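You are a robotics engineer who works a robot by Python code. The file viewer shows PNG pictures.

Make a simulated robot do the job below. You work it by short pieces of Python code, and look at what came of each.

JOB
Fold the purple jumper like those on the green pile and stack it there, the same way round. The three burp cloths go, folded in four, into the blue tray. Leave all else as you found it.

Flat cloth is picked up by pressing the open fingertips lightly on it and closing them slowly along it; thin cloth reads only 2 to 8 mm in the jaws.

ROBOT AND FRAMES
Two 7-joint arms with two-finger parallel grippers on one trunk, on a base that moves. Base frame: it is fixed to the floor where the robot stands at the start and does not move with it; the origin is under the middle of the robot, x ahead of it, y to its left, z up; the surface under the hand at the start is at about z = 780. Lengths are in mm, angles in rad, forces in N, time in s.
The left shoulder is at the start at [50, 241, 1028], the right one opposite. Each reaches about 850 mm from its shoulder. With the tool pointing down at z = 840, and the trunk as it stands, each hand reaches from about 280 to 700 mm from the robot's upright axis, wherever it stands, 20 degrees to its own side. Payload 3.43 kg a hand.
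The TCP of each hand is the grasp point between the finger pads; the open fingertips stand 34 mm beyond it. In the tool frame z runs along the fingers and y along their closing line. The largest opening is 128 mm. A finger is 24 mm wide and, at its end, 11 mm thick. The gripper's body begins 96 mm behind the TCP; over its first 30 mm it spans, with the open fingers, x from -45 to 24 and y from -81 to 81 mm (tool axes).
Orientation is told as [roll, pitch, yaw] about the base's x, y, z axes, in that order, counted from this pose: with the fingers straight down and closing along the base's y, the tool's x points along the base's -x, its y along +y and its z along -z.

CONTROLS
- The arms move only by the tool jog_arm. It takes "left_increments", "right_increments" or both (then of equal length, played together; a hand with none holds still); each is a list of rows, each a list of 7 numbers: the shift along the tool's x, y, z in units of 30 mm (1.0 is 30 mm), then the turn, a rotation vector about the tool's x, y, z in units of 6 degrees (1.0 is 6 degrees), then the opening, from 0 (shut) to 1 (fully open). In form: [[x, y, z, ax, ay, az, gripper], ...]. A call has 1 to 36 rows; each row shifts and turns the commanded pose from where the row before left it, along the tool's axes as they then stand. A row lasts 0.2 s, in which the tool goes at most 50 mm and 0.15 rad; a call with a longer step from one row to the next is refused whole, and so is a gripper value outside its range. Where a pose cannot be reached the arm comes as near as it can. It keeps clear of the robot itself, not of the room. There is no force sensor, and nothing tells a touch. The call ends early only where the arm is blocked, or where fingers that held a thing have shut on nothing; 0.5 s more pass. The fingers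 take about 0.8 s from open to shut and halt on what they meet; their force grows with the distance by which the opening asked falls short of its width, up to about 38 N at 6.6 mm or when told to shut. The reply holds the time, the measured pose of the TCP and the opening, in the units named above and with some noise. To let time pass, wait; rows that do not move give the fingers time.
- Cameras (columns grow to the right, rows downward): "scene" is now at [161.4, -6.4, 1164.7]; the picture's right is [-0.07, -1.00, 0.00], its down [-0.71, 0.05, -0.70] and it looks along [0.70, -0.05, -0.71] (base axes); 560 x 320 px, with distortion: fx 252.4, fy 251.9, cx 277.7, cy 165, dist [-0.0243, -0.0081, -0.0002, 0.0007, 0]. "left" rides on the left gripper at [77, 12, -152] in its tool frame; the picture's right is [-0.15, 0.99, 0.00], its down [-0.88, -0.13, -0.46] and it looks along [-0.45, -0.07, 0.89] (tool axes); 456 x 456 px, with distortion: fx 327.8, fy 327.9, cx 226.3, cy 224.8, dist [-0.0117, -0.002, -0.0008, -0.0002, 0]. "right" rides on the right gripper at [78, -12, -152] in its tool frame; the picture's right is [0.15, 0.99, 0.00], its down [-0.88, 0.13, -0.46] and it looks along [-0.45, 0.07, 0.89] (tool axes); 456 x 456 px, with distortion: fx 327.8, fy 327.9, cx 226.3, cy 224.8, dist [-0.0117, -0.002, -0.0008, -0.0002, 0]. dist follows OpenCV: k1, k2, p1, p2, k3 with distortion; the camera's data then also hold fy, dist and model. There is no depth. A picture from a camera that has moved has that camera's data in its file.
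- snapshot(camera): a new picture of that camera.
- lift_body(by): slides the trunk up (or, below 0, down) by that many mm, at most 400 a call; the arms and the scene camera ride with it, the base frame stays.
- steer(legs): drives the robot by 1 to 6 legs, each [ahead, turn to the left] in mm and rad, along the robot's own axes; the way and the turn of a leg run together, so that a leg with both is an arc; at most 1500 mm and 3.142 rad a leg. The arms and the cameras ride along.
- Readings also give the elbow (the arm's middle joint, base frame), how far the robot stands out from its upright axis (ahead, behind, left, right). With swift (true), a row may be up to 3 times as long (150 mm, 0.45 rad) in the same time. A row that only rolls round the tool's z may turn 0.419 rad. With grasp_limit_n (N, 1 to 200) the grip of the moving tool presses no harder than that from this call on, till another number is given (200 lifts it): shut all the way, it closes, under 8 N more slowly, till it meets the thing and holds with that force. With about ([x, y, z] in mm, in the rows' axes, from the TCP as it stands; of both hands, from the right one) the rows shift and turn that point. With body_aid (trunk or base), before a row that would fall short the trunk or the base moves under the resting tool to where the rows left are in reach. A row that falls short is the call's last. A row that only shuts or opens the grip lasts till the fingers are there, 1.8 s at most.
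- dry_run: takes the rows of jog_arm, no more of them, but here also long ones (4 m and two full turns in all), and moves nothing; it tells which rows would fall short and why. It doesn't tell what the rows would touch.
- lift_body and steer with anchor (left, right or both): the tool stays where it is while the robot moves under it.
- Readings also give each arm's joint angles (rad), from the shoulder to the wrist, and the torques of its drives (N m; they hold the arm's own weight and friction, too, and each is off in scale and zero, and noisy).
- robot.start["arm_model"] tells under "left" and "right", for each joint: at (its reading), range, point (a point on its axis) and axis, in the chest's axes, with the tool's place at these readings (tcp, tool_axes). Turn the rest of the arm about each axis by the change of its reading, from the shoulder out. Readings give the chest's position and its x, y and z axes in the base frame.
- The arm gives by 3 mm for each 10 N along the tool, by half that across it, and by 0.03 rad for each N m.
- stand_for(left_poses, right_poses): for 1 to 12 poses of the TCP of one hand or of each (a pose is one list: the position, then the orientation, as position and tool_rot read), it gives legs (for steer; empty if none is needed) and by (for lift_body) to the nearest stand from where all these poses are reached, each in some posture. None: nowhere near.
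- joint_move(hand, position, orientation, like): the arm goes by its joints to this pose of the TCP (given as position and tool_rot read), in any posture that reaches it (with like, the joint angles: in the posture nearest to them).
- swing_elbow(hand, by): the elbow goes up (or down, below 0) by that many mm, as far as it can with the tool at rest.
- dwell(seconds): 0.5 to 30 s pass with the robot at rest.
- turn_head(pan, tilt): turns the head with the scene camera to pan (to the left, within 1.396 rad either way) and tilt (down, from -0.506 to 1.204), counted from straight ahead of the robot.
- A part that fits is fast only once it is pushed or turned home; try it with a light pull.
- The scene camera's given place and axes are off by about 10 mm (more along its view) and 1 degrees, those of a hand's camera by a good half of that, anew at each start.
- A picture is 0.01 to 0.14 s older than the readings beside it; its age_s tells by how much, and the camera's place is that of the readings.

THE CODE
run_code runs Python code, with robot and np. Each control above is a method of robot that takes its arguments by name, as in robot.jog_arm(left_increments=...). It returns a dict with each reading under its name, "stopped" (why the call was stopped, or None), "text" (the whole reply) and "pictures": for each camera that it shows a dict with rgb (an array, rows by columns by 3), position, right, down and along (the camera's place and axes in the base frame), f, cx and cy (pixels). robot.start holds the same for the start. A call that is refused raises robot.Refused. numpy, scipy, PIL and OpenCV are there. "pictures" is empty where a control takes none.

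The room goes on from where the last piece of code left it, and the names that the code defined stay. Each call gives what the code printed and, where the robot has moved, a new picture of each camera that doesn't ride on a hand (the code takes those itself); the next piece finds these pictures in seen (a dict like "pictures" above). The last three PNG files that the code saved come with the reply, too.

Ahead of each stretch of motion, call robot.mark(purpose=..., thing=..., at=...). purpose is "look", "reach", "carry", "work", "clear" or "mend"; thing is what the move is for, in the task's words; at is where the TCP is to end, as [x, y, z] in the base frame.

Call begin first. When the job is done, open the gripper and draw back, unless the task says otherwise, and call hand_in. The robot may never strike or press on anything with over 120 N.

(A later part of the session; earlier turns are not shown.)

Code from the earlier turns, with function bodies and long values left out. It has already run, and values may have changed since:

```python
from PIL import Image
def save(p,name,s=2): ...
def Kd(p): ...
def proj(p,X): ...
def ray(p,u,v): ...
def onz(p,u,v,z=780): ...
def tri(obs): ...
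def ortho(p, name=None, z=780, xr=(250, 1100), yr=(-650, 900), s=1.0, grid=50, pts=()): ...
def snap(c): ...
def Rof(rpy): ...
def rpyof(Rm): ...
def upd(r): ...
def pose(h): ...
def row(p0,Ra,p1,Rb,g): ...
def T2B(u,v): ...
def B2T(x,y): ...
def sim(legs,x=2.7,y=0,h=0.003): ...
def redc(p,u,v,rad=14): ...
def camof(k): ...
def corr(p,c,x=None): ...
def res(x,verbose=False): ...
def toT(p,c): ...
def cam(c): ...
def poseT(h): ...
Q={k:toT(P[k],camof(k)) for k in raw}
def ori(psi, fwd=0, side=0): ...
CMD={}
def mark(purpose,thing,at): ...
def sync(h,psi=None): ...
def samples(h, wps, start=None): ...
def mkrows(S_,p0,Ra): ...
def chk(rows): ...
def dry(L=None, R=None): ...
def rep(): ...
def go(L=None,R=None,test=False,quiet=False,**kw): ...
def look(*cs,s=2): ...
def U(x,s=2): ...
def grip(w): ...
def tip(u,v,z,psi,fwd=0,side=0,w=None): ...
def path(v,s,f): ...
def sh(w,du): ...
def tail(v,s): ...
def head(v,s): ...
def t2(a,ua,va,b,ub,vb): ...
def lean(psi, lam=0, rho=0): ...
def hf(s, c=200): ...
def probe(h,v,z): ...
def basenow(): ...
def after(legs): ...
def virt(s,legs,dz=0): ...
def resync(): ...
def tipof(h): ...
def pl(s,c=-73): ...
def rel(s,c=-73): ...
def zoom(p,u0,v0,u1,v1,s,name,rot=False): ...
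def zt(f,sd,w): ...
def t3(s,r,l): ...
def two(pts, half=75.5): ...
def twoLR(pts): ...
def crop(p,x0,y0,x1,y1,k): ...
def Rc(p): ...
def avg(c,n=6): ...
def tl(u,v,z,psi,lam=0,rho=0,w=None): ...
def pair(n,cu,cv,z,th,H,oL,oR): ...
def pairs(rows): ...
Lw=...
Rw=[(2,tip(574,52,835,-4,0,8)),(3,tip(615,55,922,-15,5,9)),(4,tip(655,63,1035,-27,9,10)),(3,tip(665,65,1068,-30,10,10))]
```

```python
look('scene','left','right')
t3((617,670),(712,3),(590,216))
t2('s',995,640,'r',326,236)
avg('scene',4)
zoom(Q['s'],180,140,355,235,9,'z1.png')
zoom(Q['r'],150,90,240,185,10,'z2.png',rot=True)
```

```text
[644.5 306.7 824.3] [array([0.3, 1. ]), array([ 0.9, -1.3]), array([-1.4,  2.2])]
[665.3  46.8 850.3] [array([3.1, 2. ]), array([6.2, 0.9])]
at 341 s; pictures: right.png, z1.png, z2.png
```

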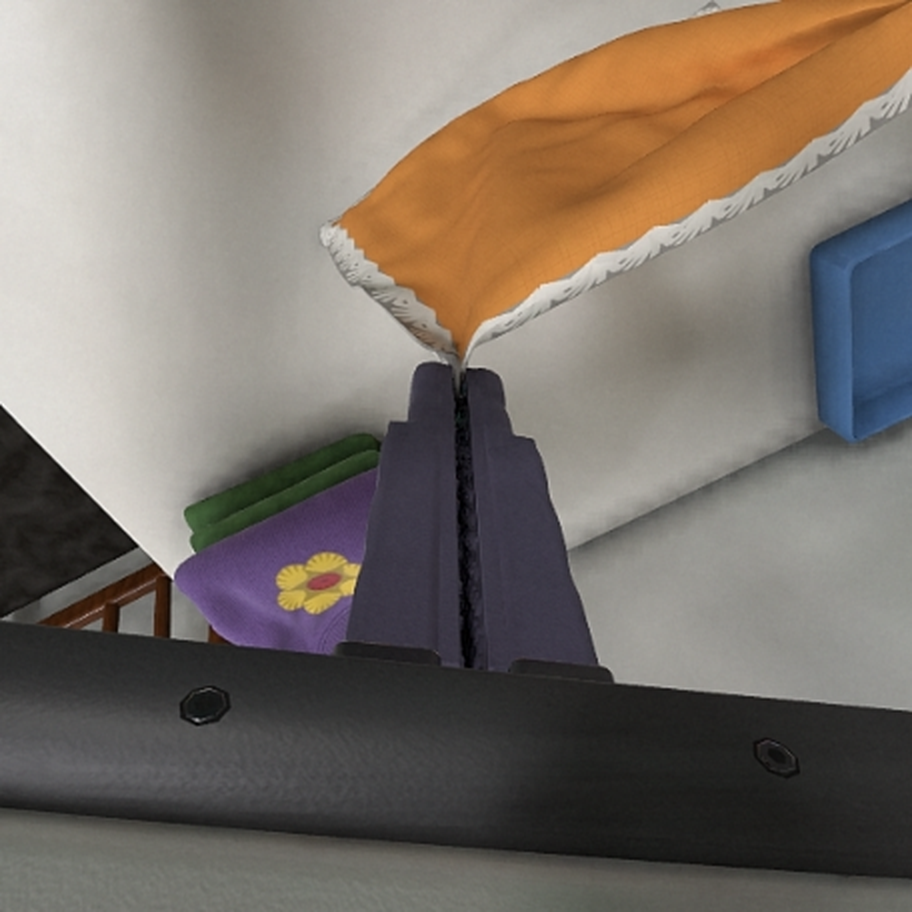

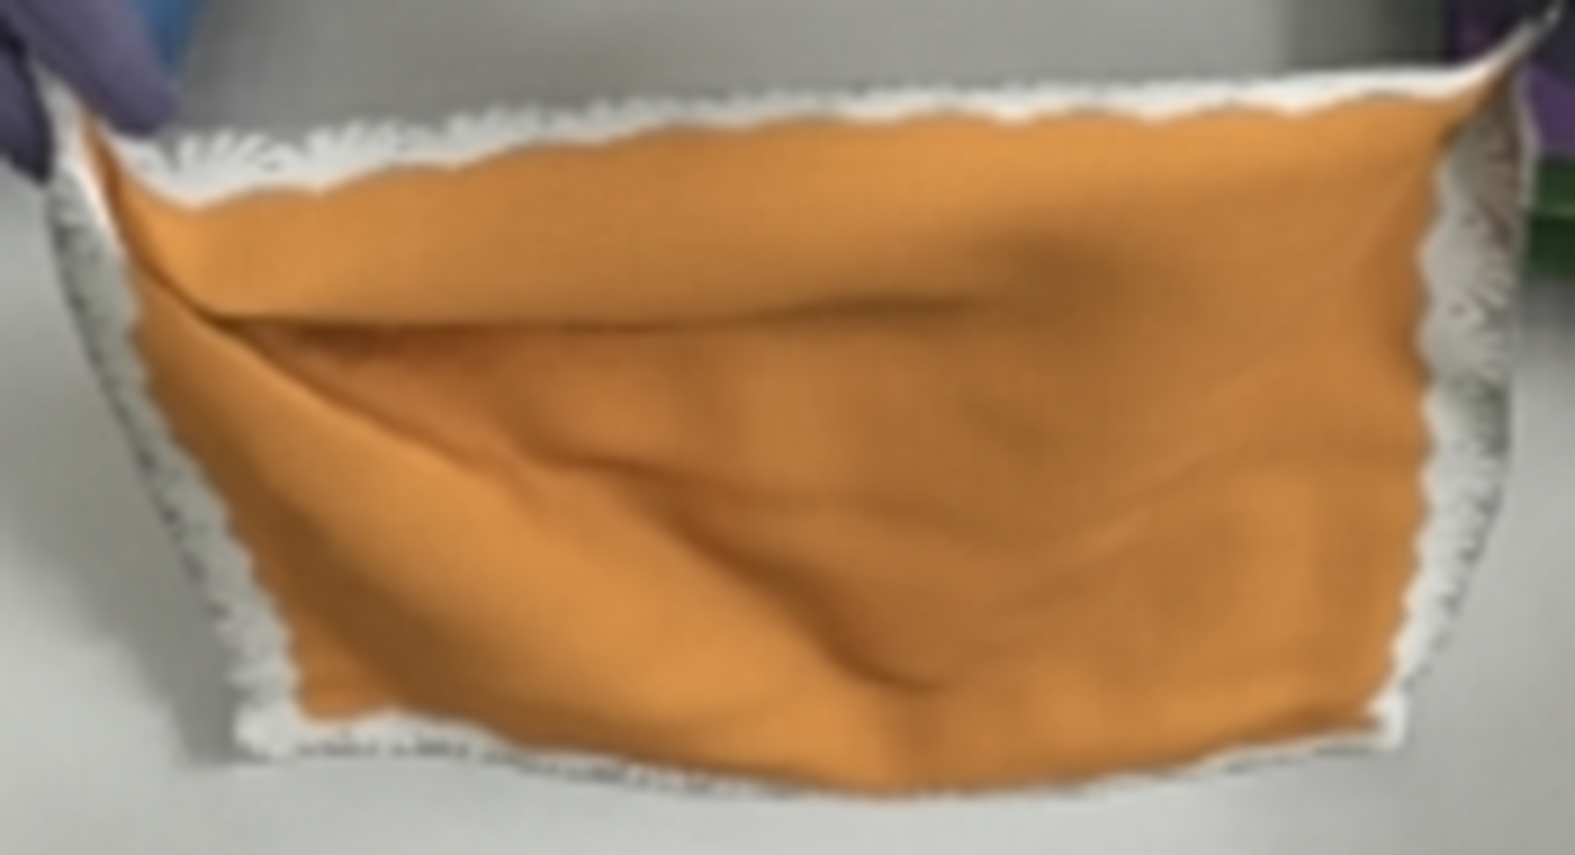

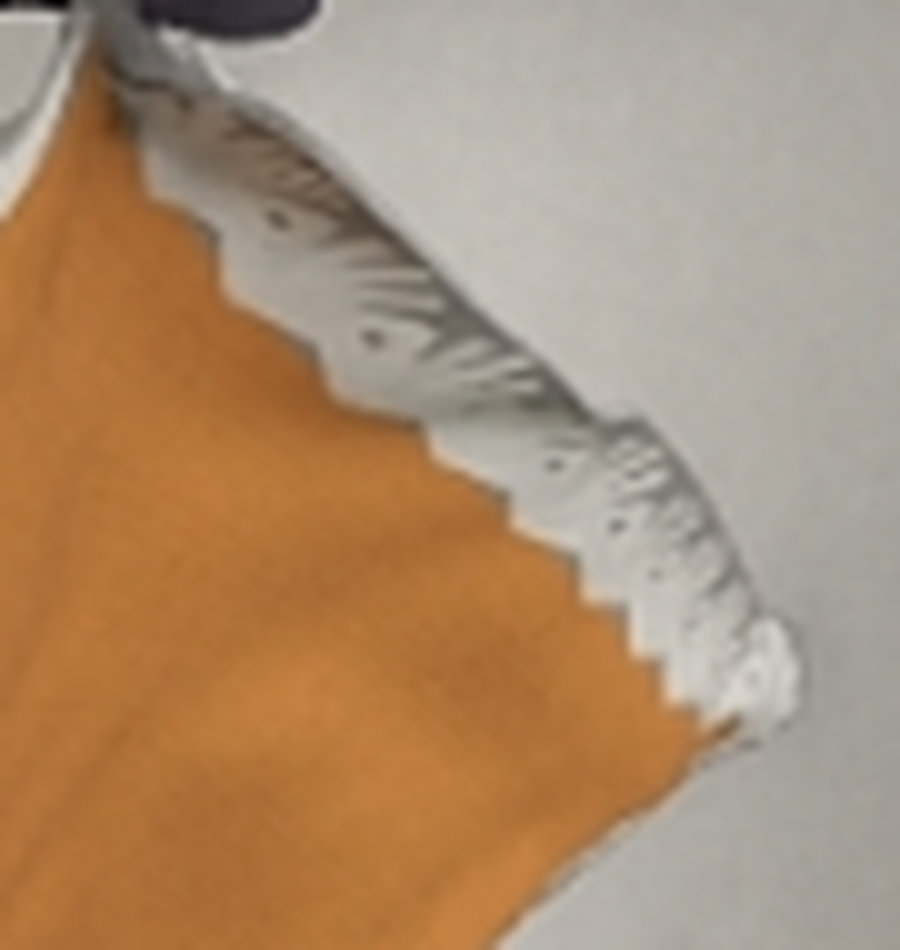

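```python
mark('mend','orange burp cloth',[885,292,832])
Lw=[(2,tip(682,287,1002,31,11,-10)),(3,tip(737,287,957,34,14,-10)),(3,tip(812,287,892,38,16,-9)),(3,tip(870,287,832,42,16,-8)),(3,tip(893,287,799,45,15,-6))]
Rw=[(2,tip(682,65,1038,-31,11,10)),(3,tip(740,65,990,-34,14,10)),(3,tip(822,65,920,-38,17,9)),(3,tip(895,65,847,-42,19,7)),(3,tip(930,65,800,-45,19,5))]
go(L=Lw,R=Rw)
avg('scene',4); look('left','right')
ortho(Q['s'],'o1.png',z=785,xr=(630,970),yr=(0,380),s=3.2,grid=20)
```

```text
left [883.4 291.4 833.2] err [-0.8  1.   1.5] [ 0.1 -0.3 -0.1] w 2.5 q [1.368, 0.492, -1.635, 1.297, -1.843, 1.115, -1.473] tq [15.88, 2.58, 7.0, 0.12] elb [ 608.  517. 1122.]
right [919.2  60.9 831.3] err [ 0.2 -1.3 -0.7] [-0.  -0.2  0. ] w 2.2 q [1.382, 0.278, -1.676, 1.08, -1.871, 1.065, -1.445] tq [17.61, 2.02, 5.55, -1.16] elb [ 628. -159. 1121.]
chest [ 280.6  148.  1180.1] t 344.6
at 345 s; pictures: scene, left.png, right.png, o1.png
```

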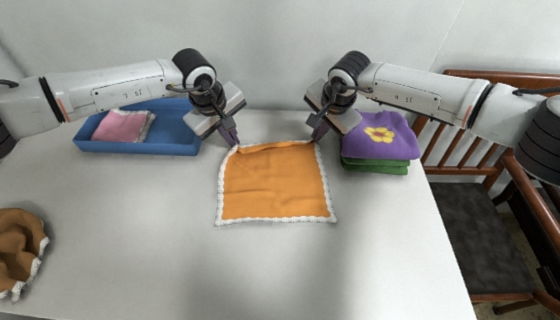

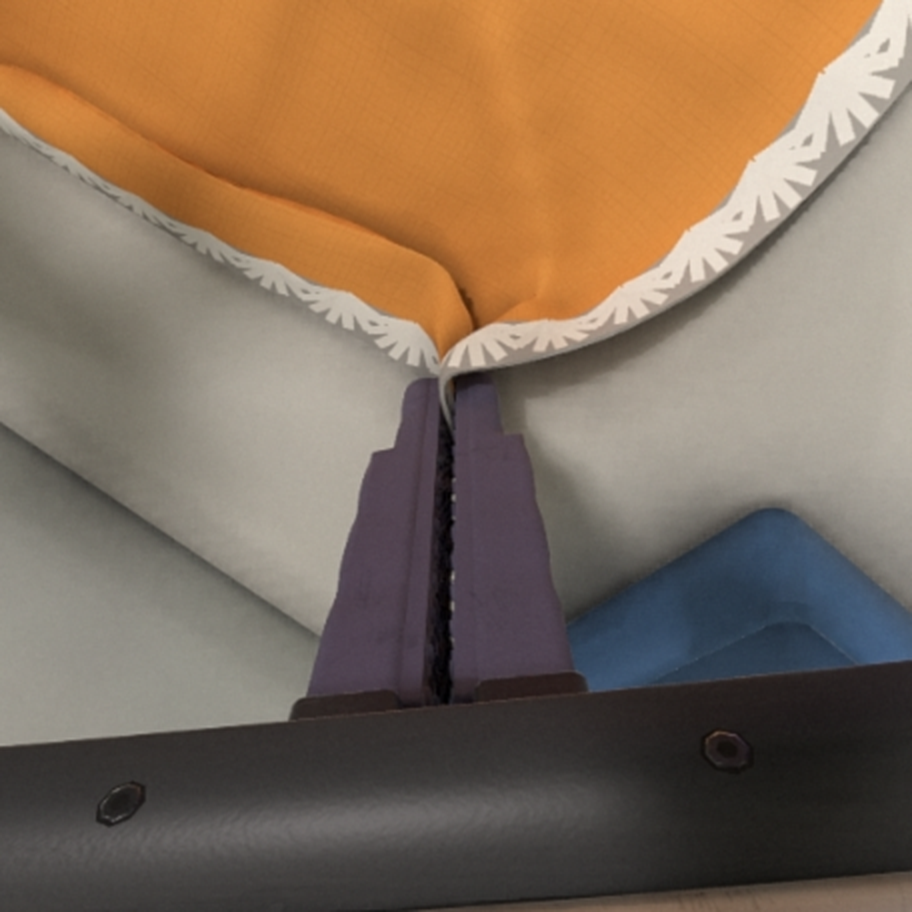

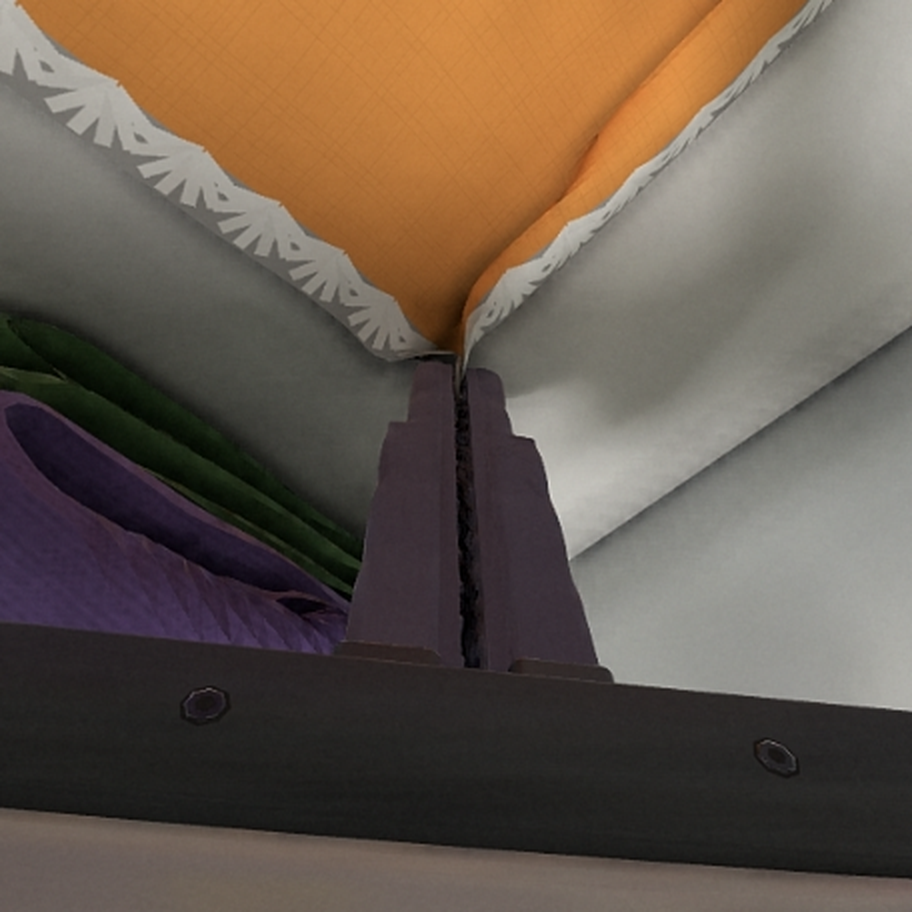

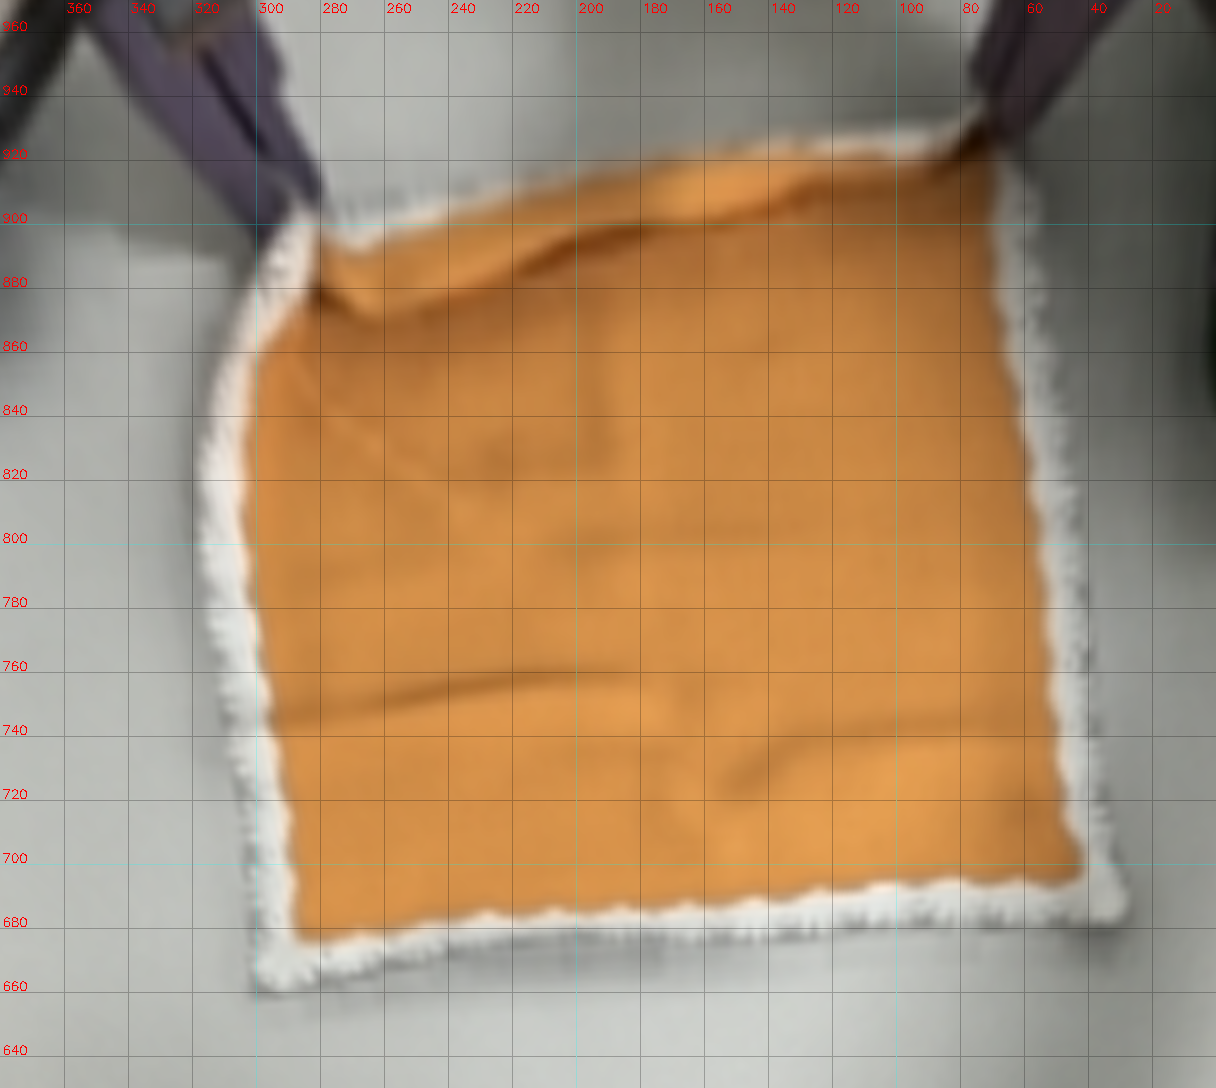

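```python
mark('mend','orange burp cloth',[900,315,880])
Lw=[(3,tip(897,290,798,45,15,-6,30)),(3,tip(917,310,804,45,15,-5,44)),(2,tip(912,316,845,42,14,-4,40))]
Rw=[(3,tip(934,63,800,-45,19,4,22)),(3,tip(948,60,812,-45,19,2,26)),(2,tip(938,66,850,-42,18,2,30))]
go(L=Lw,R=Rw)
avg('scene',4); look('left','right')
ortho(Q['s'],'o1.png',z=785,xr=(630,970),yr=(0,380),s=3.2,grid=20)
```

```text
left [903.1 319.5 880.1] err [-0.7  1.2  2.2] [-0.1 -0.3  0.2] w 41.5 q [1.45, 0.501, -1.602, 1.229, -1.763, 1.22, -1.634] tq [16.17, 1.73, 6.66, -0.79] elb [ 610.  520. 1146.]
right [928.1  63.6 881.9] err [ 0.6 -1.3 -0.4] [-0.2  0.1 -0.1] w 28.2 q [1.475, 0.229, -1.658, 1.03, -1.813, 1.196, -1.539] tq [17.47, 1.53, 5.65, -1.02] elb [ 635. -144. 1149.]
chest [ 280.8  148.1 1180.1] t 346.6
at 347 s; pictures: scene, left.png, right.png, o1.png
```

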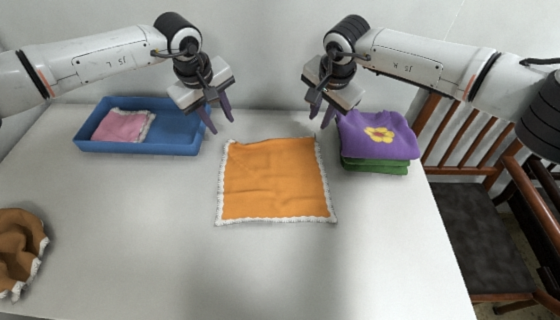

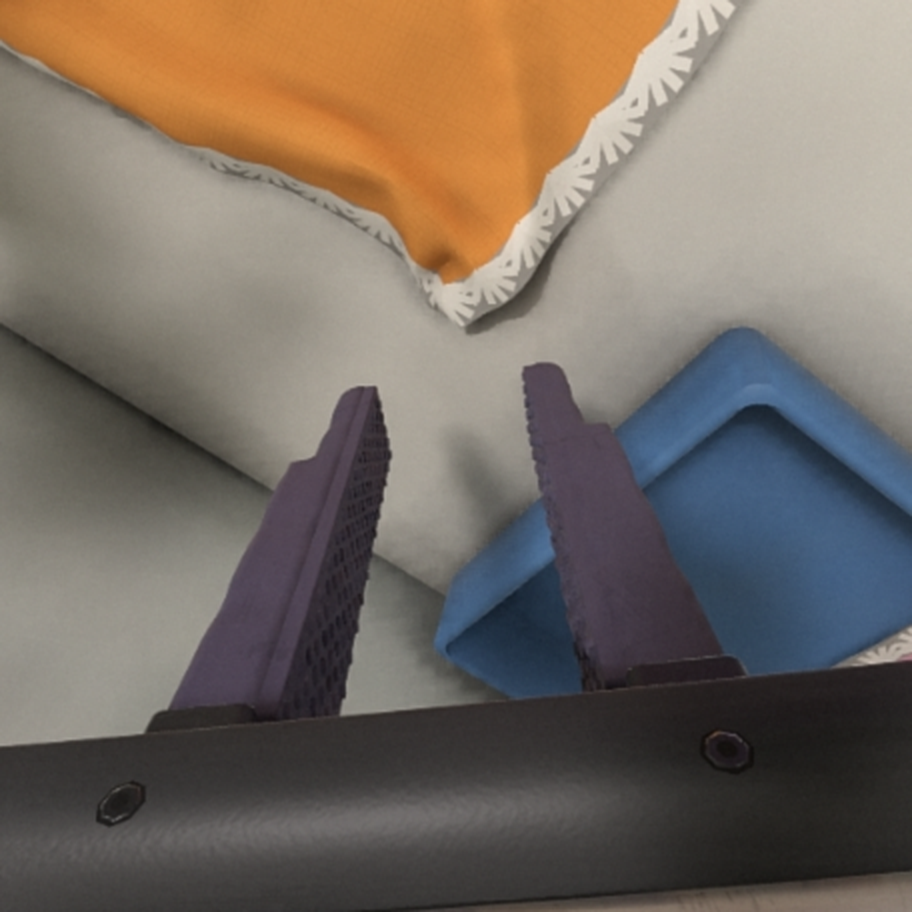

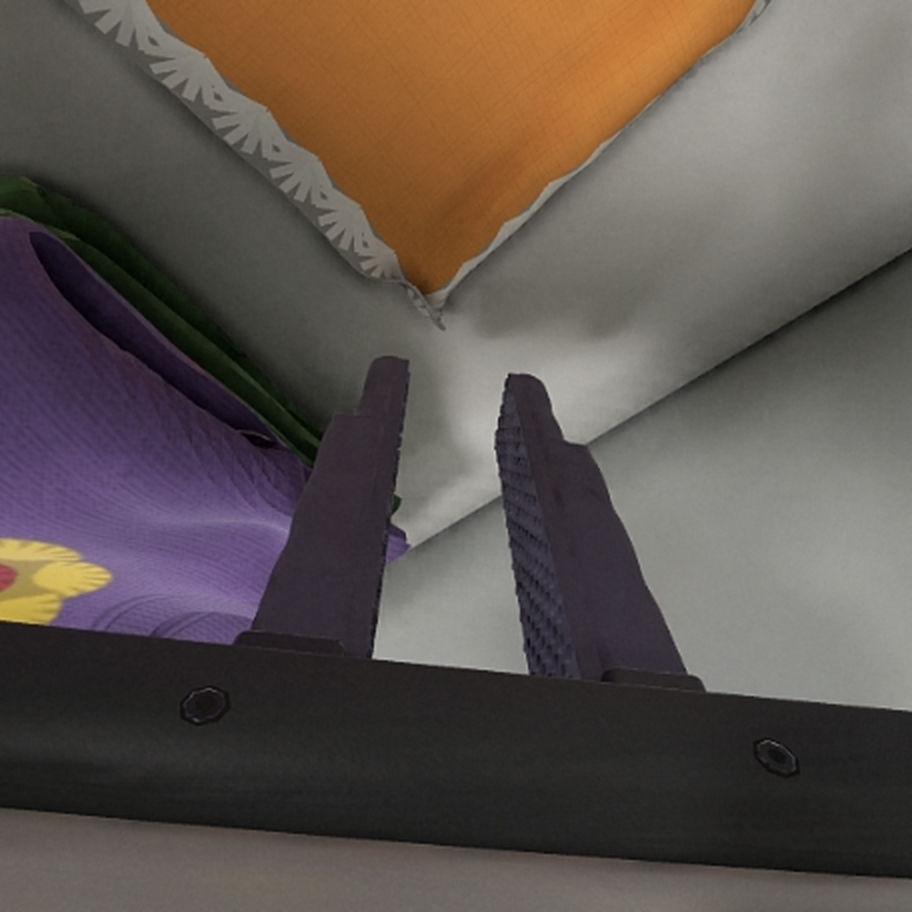

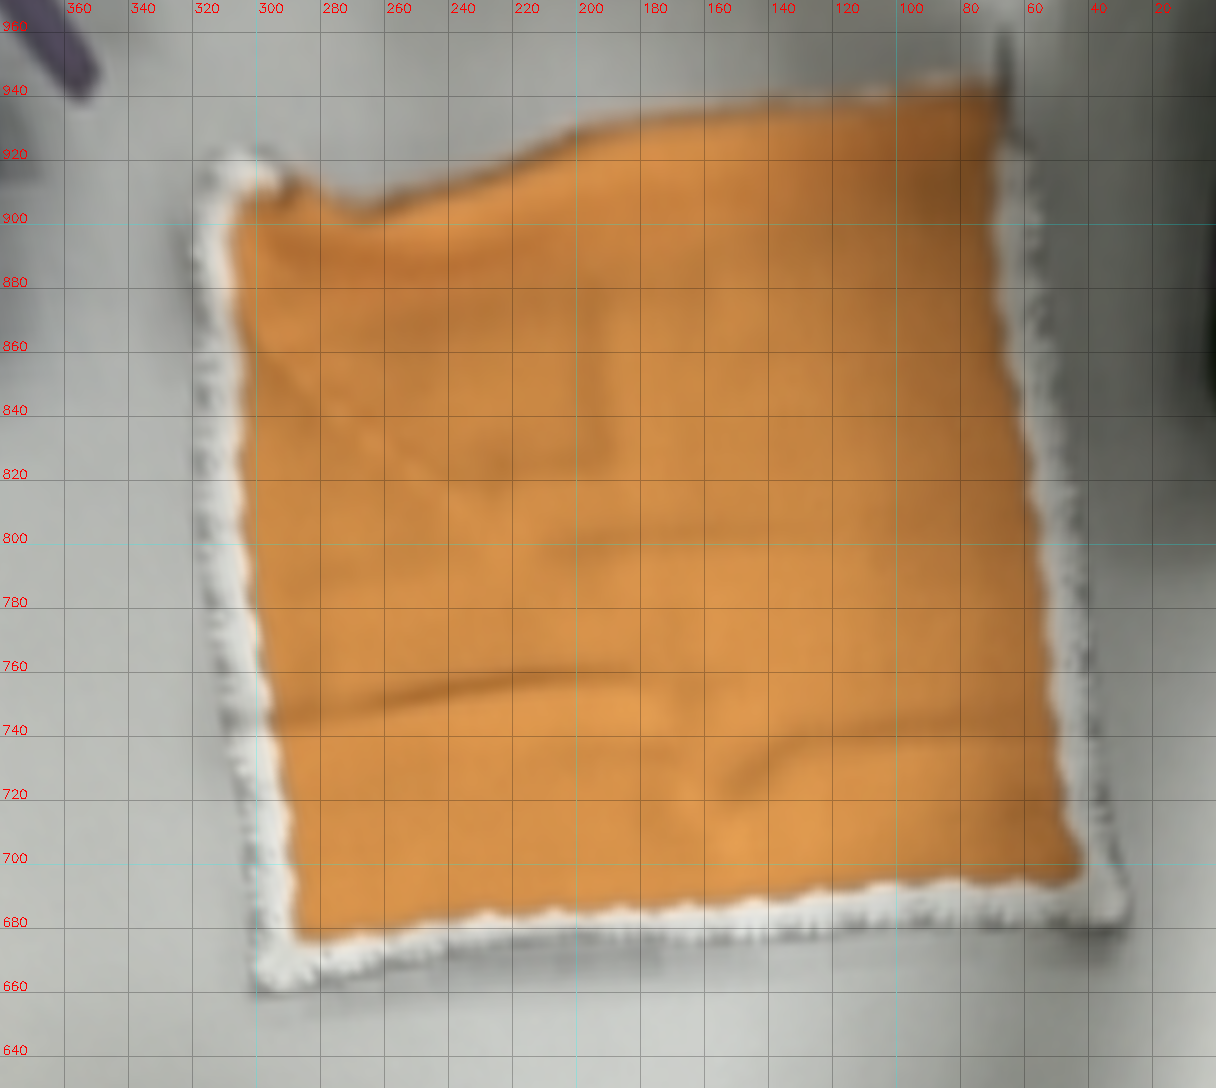

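```python
mark('reach','orange burp cloth',[675,282,850])
Lw=[(3,tip(850,308,862,32,11,-3,36)),(4,tip(715,288,850,11,3,-1,34)),(2,tip(677,283,818,5,0,0,34))]
Rw=[(3,tip(870,66,868,-28,14,2,34)),(4,tip(735,54,852,-3,3,1,34)),(2,tip(697,49,820,4,0,0,34))]
go(L=Lw,R=Rw)
look('left','right')
a=ortho(Q['l'],None,z=784,xr=(630,750),yr=(220,340),s=6,grid=10)
b=ortho(Q['r'],None,z=784,xr=(630,750),yr=(0,120),s=6,grid=10)
Image.fromarray(np.hstack([a,b])).save('o1.png')
t2('s',1010,668,'r',*( [385,330]))
```

```text
left [676.1 283.5 854. ] err [-0.9  0.5  2. ] [-0.1 -0.2  0.2] w 33.0 q [1.459, 0.667, -1.73, 1.969, -1.745, 1.395, -1.724] tq [12.27, 2.01, 7.03, 0.18] elb [ 585.  565. 1146.]
right [697.6  47.7 853.7] err [ 0.6 -1.3 -0.3] [-0.2 -0.1  0.1] w 33.2 q [1.478, 0.525, -1.742, 1.833, -1.709, 1.386, -1.887] tq [13.64, 1.7, 6.3, -0.41] elb [ 606. -232. 1148.]
chest [ 280.6  148.  1177.4] t 348.9
[704.6  18.7 738.4] [array([-0.5, -0.6]), array([-1., -2.])]
at 349 s; pictures: scene, left.png, right.png, o1.png
```

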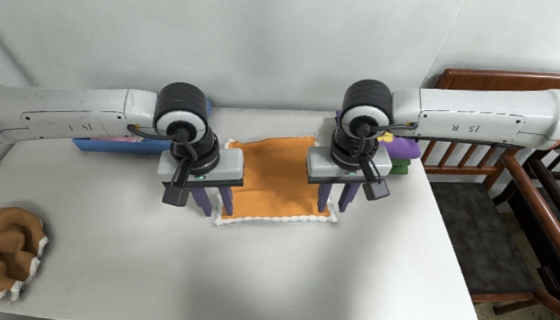

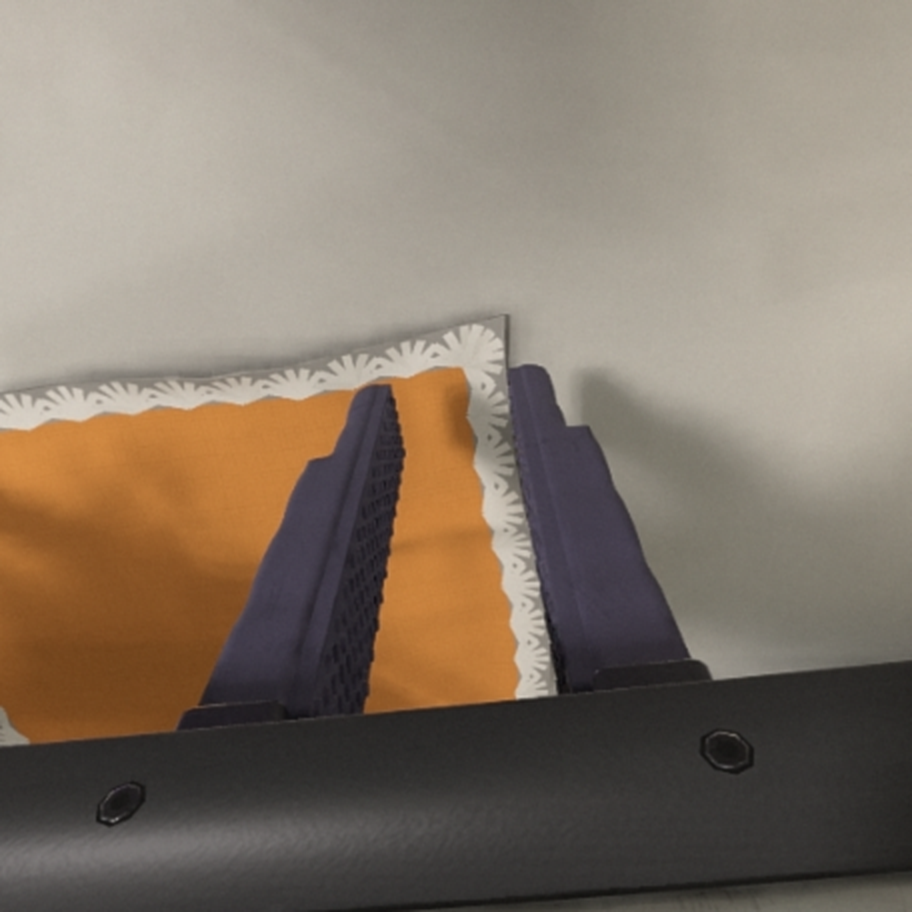

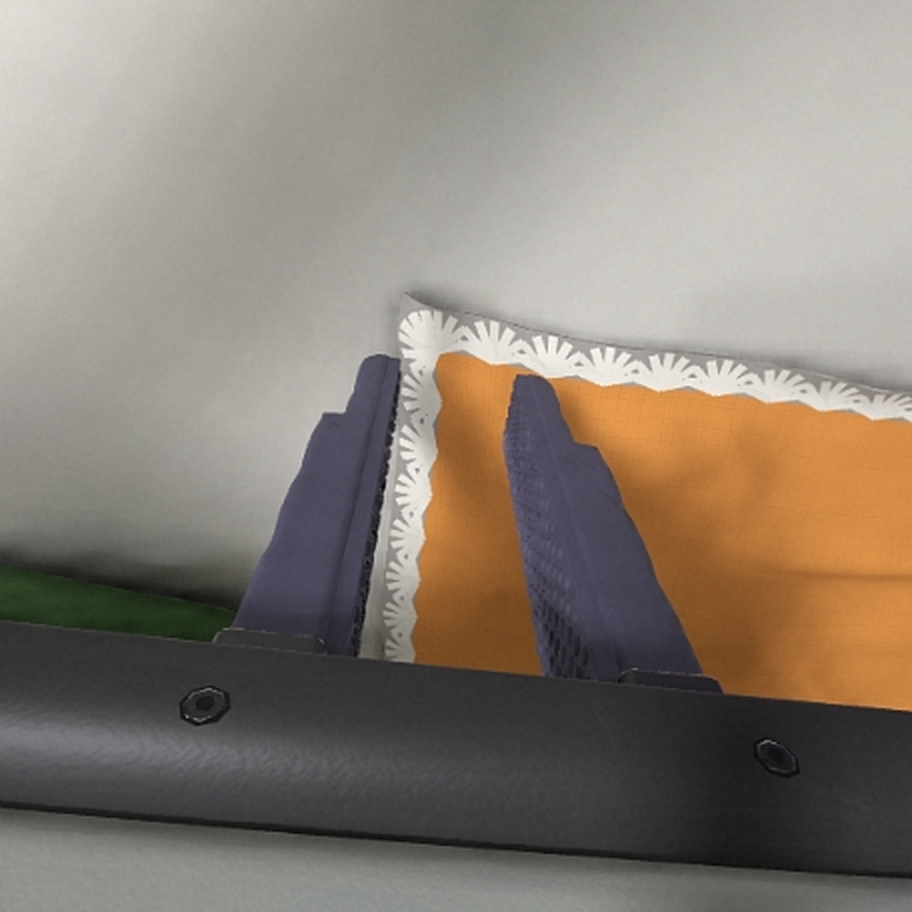

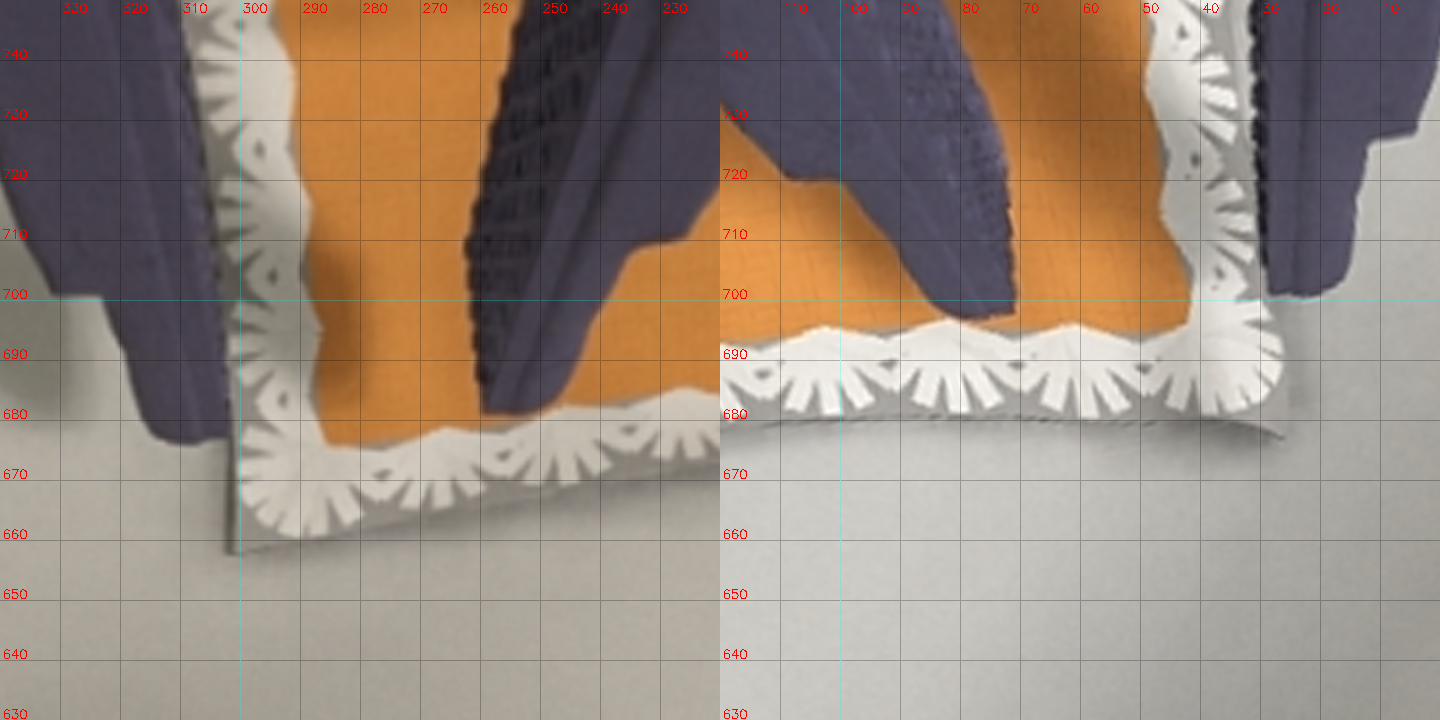

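```python
CMD['left']=(CMD['left'][0]+[-0.4,0.7,1.8],CMD['left'][1]); CMD['right']=(CMD['right'][0]+[0.5,-0.9,0.1],CMD['right'][1])
mark('reach','orange burp cloth',[674,282,815])
go(L=[(2,tip(675,282.5,794,6,0,0,34)),(2,tip(674,282,781.0,6,0,0,34))],R=[(2,tip(693,47.5,795,3,0,0,34)),(2,tip(692,47,781.0,3,0,0,34))],quiet=True)
mark('work','orange burp cloth',[674,275,815])
go(L=[(6,tip(674.6,275,780.8,6,0,0,0))],R=[(6,tip(691.5,54,780.8,3,0,0,0))])
look('left','right')
```

```text
left [674.6 273.  815.9] err [-0.  -2.   1.1] [-0.3 -0.3  0.1] w 4.5 q [1.384, 0.621, -1.766, 1.92, -1.827, 1.337, -1.689] tq [11.51, 2.6, 5.05, -0.61] elb [ 590.  553. 1125.]
right [692.8  56.  816.3] err [1.3 2.  1.5] [ 0.2  0.  -0.1] w 2.0 q [1.408, 0.494, -1.777, 1.796, -1.778, 1.328, -1.852] tq [11.94, 3.27, 4.09, -0.95] elb [ 608. -223. 1128.]
chest [ 280.3  148.  1177.3] t 351.7
at 352 s; pictures: scene, left.png, right.png
```

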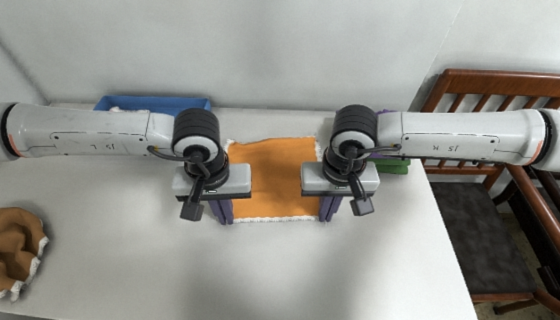

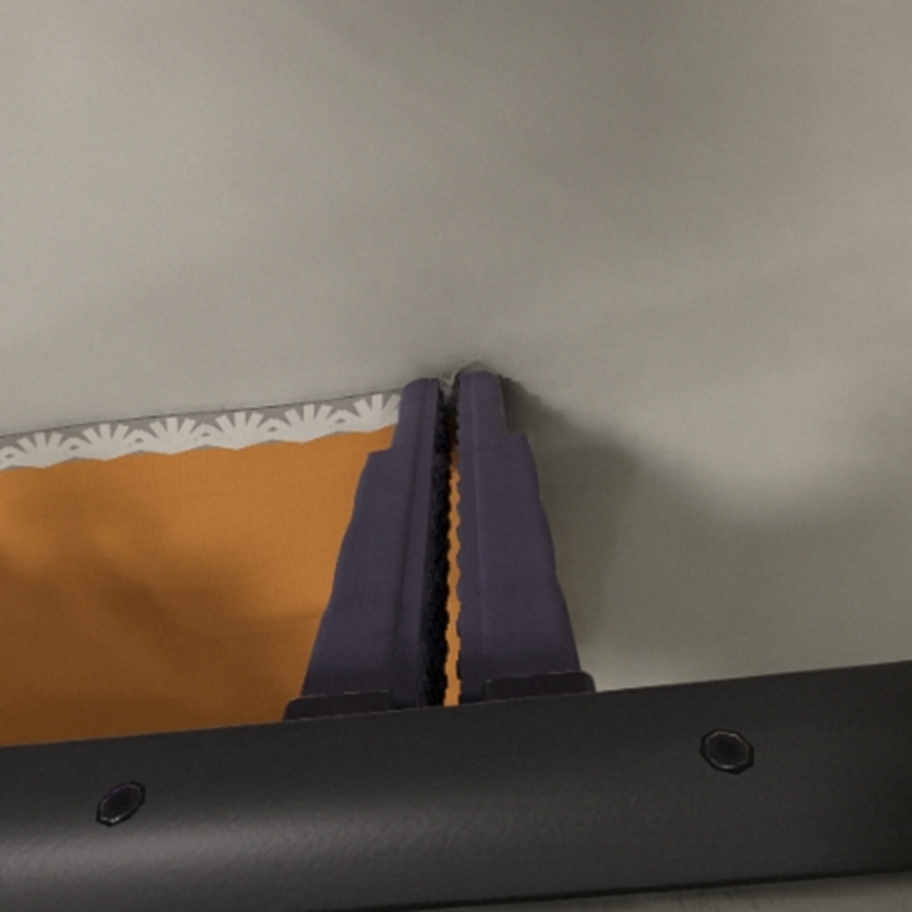

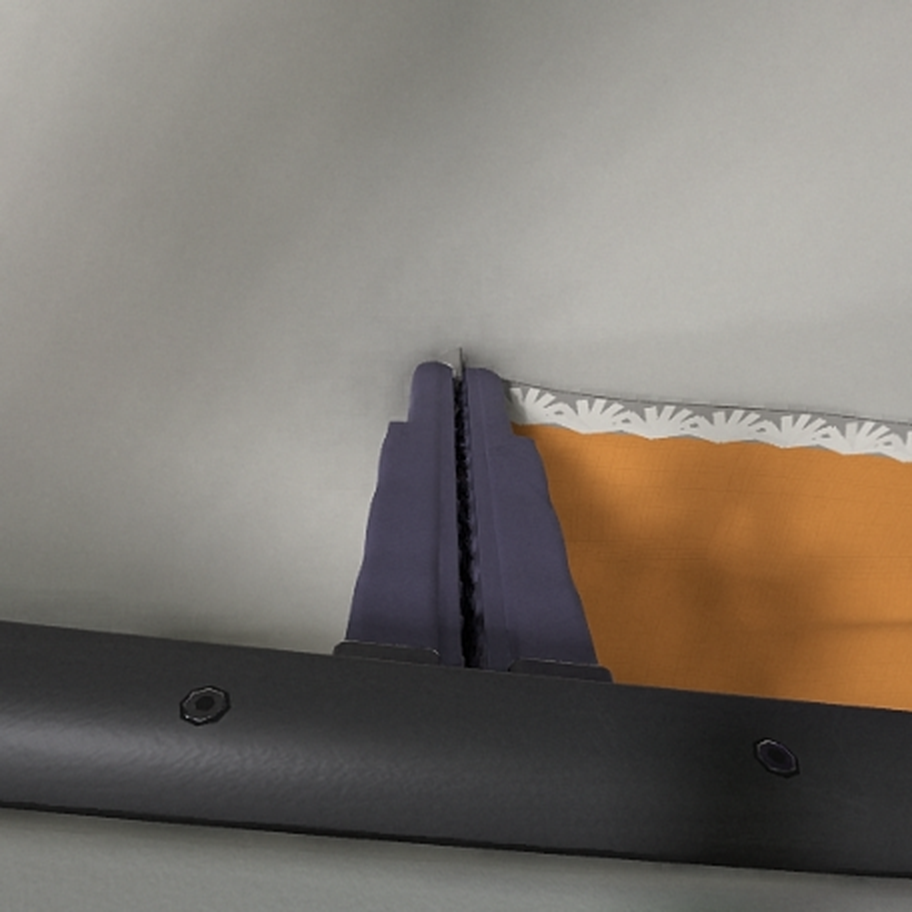

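```python
mark('work','orange burp cloth',[680,270,930])
W=pairs([(2,665,164,797,94,106,(5,1,-3),(3,1,3)),
         (4,575,160,803,90.5,106,(1,2,-7),(0,2,7)),
         (2,566,159,822,90,106,(0,3,-8),(0,3,8)),
         (3,605,159,875,90,106,(0,5,-9),(0,5,9)),
         (4,690,159,898,90,106,(0,8,-10),(0,8,10))])
go(**W)
avg('scene',3); look('left','right'); save(Q['s'],'scene.png',3)
a=ortho(Q['l'],None,z=783,xr=(660,860),yr=(170,330),s=4,grid=20)
b=ortho(Q['r'],None,z=783,xr=(660,860),yr=(-10,150),s=4,grid=20)
Image.fromarray(np.hstack([a,b])).save('o1.png')
```

```text
left [685.6 270.4 931.3] err [ 0.4 -0.4  0.1] [ 0.2 -0.3  0.2] w 2.0 q [1.567, 0.796, -1.621, 2.128, -1.703, 1.33, -1.78] tq [11.36, 1.52, 6.54, -0.55] elb [ 563.  596. 1175.]
right [685.9  47.6 931.1] err [ 0.7  0.4 -0.1] [-0.3 -0.   0.2] w 2.0 q [1.58, 0.717, -1.634, 2.098, -1.702, 1.326, -1.737] tq [12.57, 2.54, 5.83, -0.62] elb [ 576. -282. 1178.]
chest [ 280.6  148.  1176.8] t 355.2
at 355 s; pictures: scene, right.png, scene.png, o1.png
```

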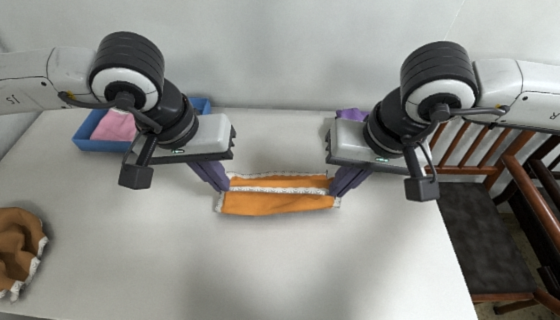

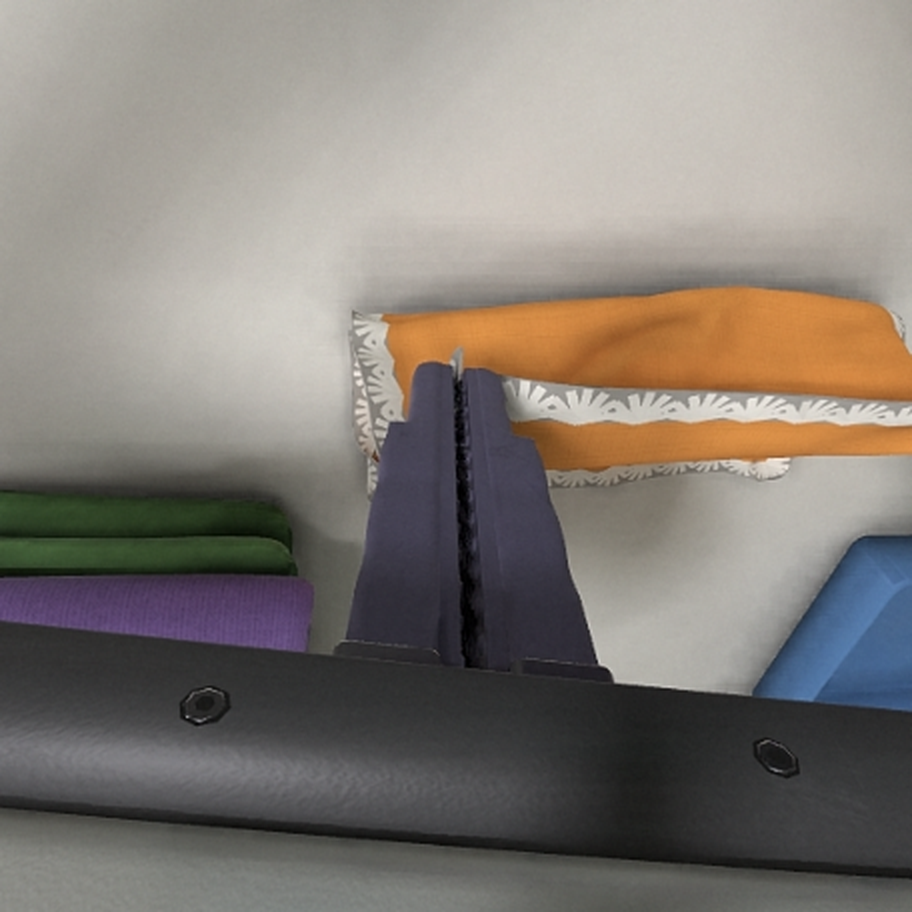

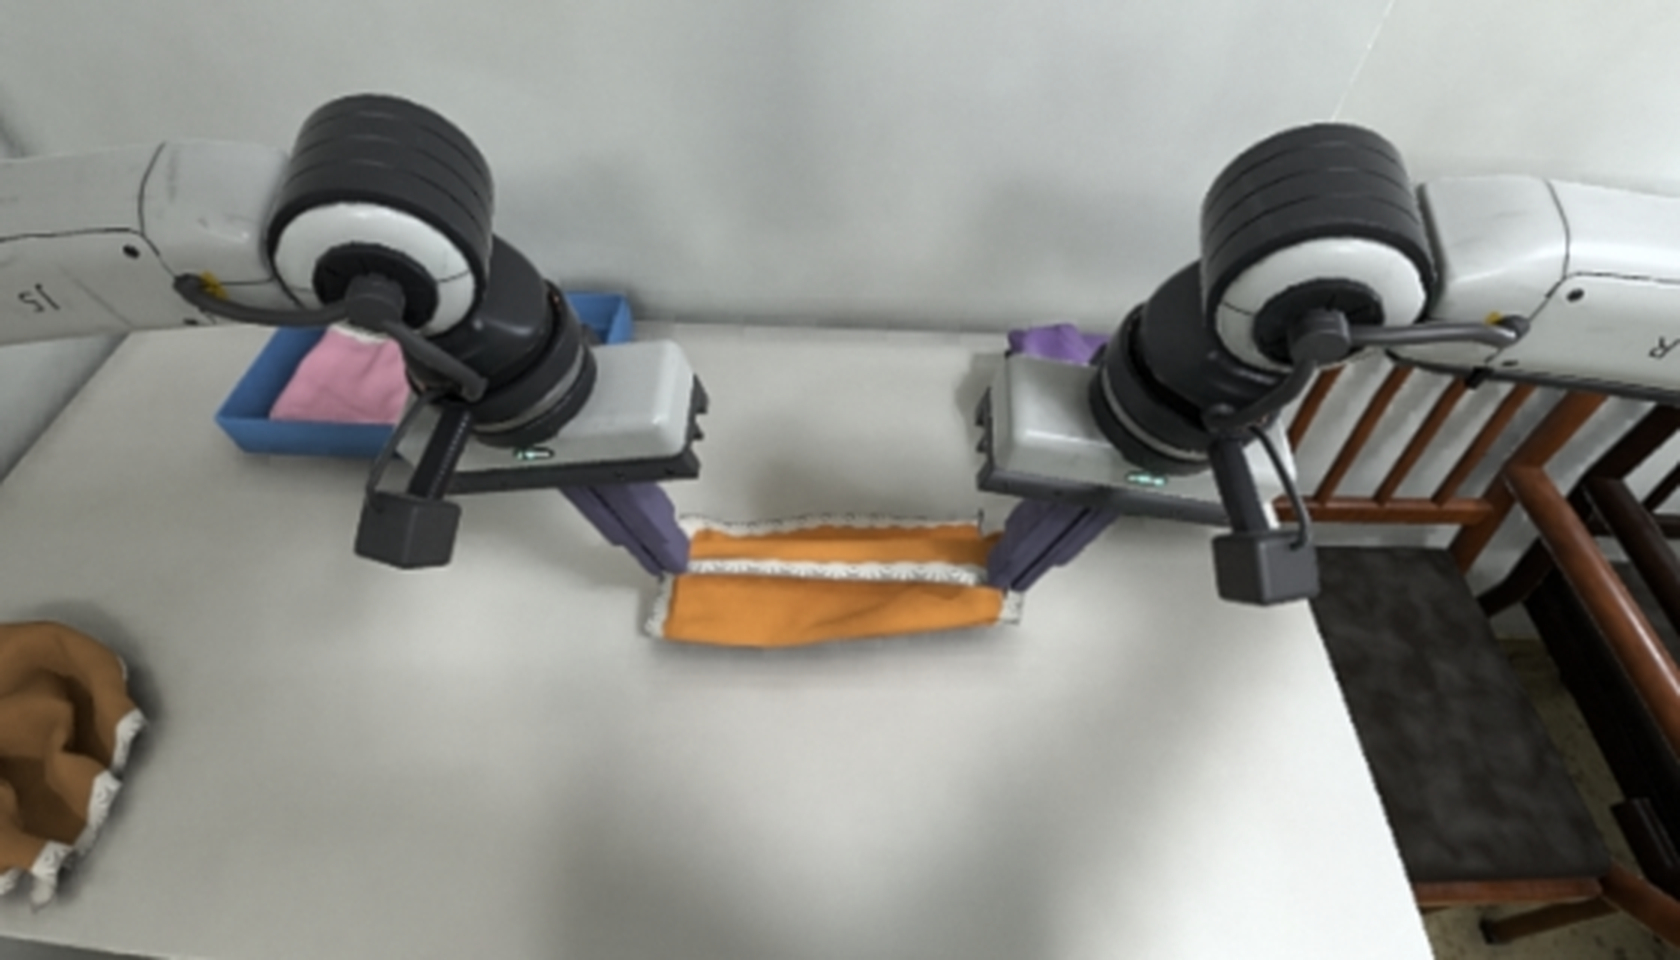

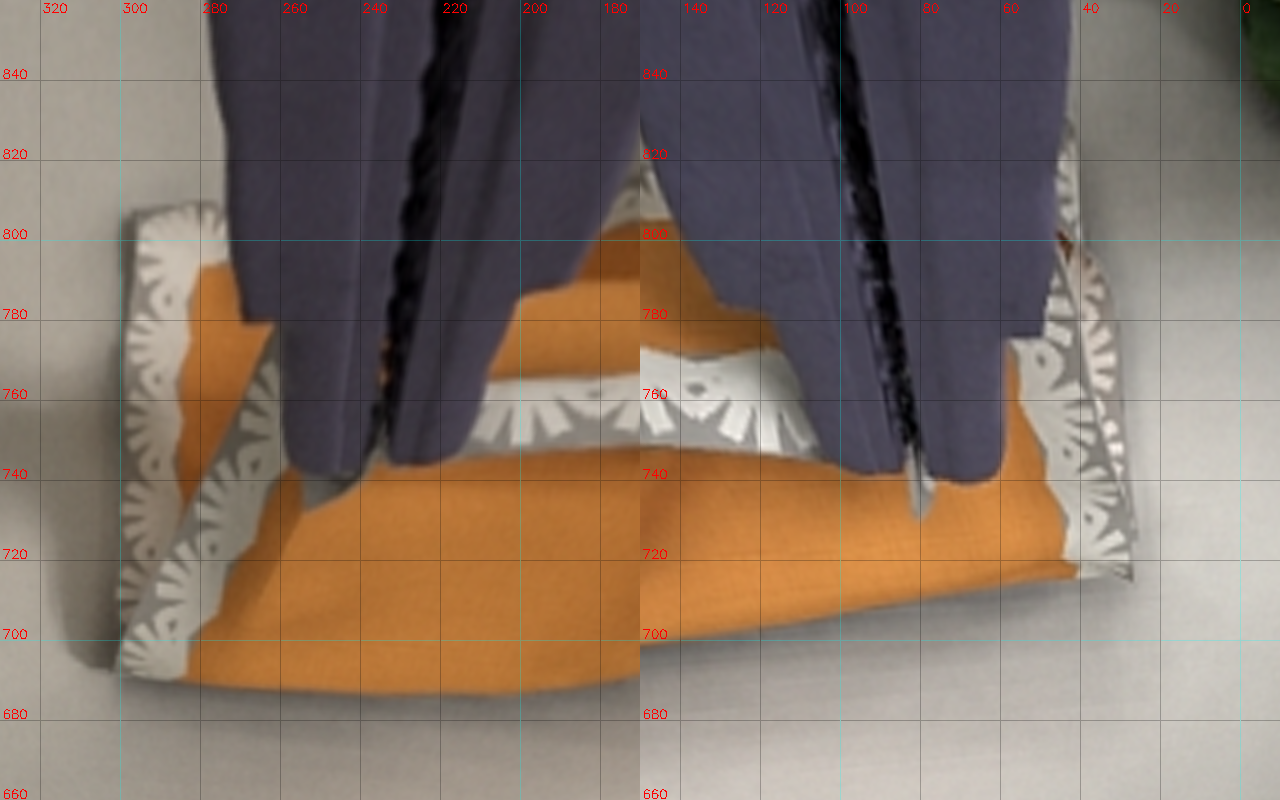

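```python
mark('work','orange burp cloth',[785,275,832])
Lw=[(3,tip(728,267,874,1,-4,-9)),(3,tip(760,270,830,2,-16,-8)),(3,tip(773,272,800,3,-22,-7))]
Rw=[(3,tip(735,55,874,1,-4,9)),(3,tip(772,58,830,2,-16,8)),(3,tip(787,60,800,3,-22,7))]
Ls=[(3,tip(783,276,798,3,-19,-7,22)),(4,tip(822,279,796,3,-8,-7,22)),(2,tip(828,282,825,3,-4,-7,26))]
Rs=[(3,tip(797,58,798,3,-19,6,20)),(4,tip(836,60,796,3,-8,4,20)),(2,tip(840,64,825,3,-4,4,22))]
go(L=Lw+Ls,R=Rw+Rs,test=True)
go(L=Lw,R=Rw)
look('scene','left','right')
```

```text
rows 18 {'left': (np.float64(21.8), np.float64(0.076)), 'right': (np.float64(23.0), np.float64(0.075))}
every row is in reach
left [785.3 275.3 831.5] err [-0.4 -0.6  0.2] [-0.1 -0.3  0.1] w 2.0 q [1.37, 0.3, -1.641, 0.927, -1.328, 1.593, -2.501] tq [16.56, 1.95, 5.76, -0.53] elb [ 626.  461. 1115.]
right [800.1  56.5 830.6] err [ 0.4  0.4 -0.7] [ 0.  -0.3  0.1] w 2.0 q [1.367, 0.141, -1.637, 0.723, -1.328, 1.613, -2.653] tq [17.91, 2.65, 4.06, -0.56] elb [ 633. -118. 1113.]
chest [ 280.6  147.9 1176.9] t 357.7
at 358 s; pictures: scene, scene.png, left.png, right.png
```

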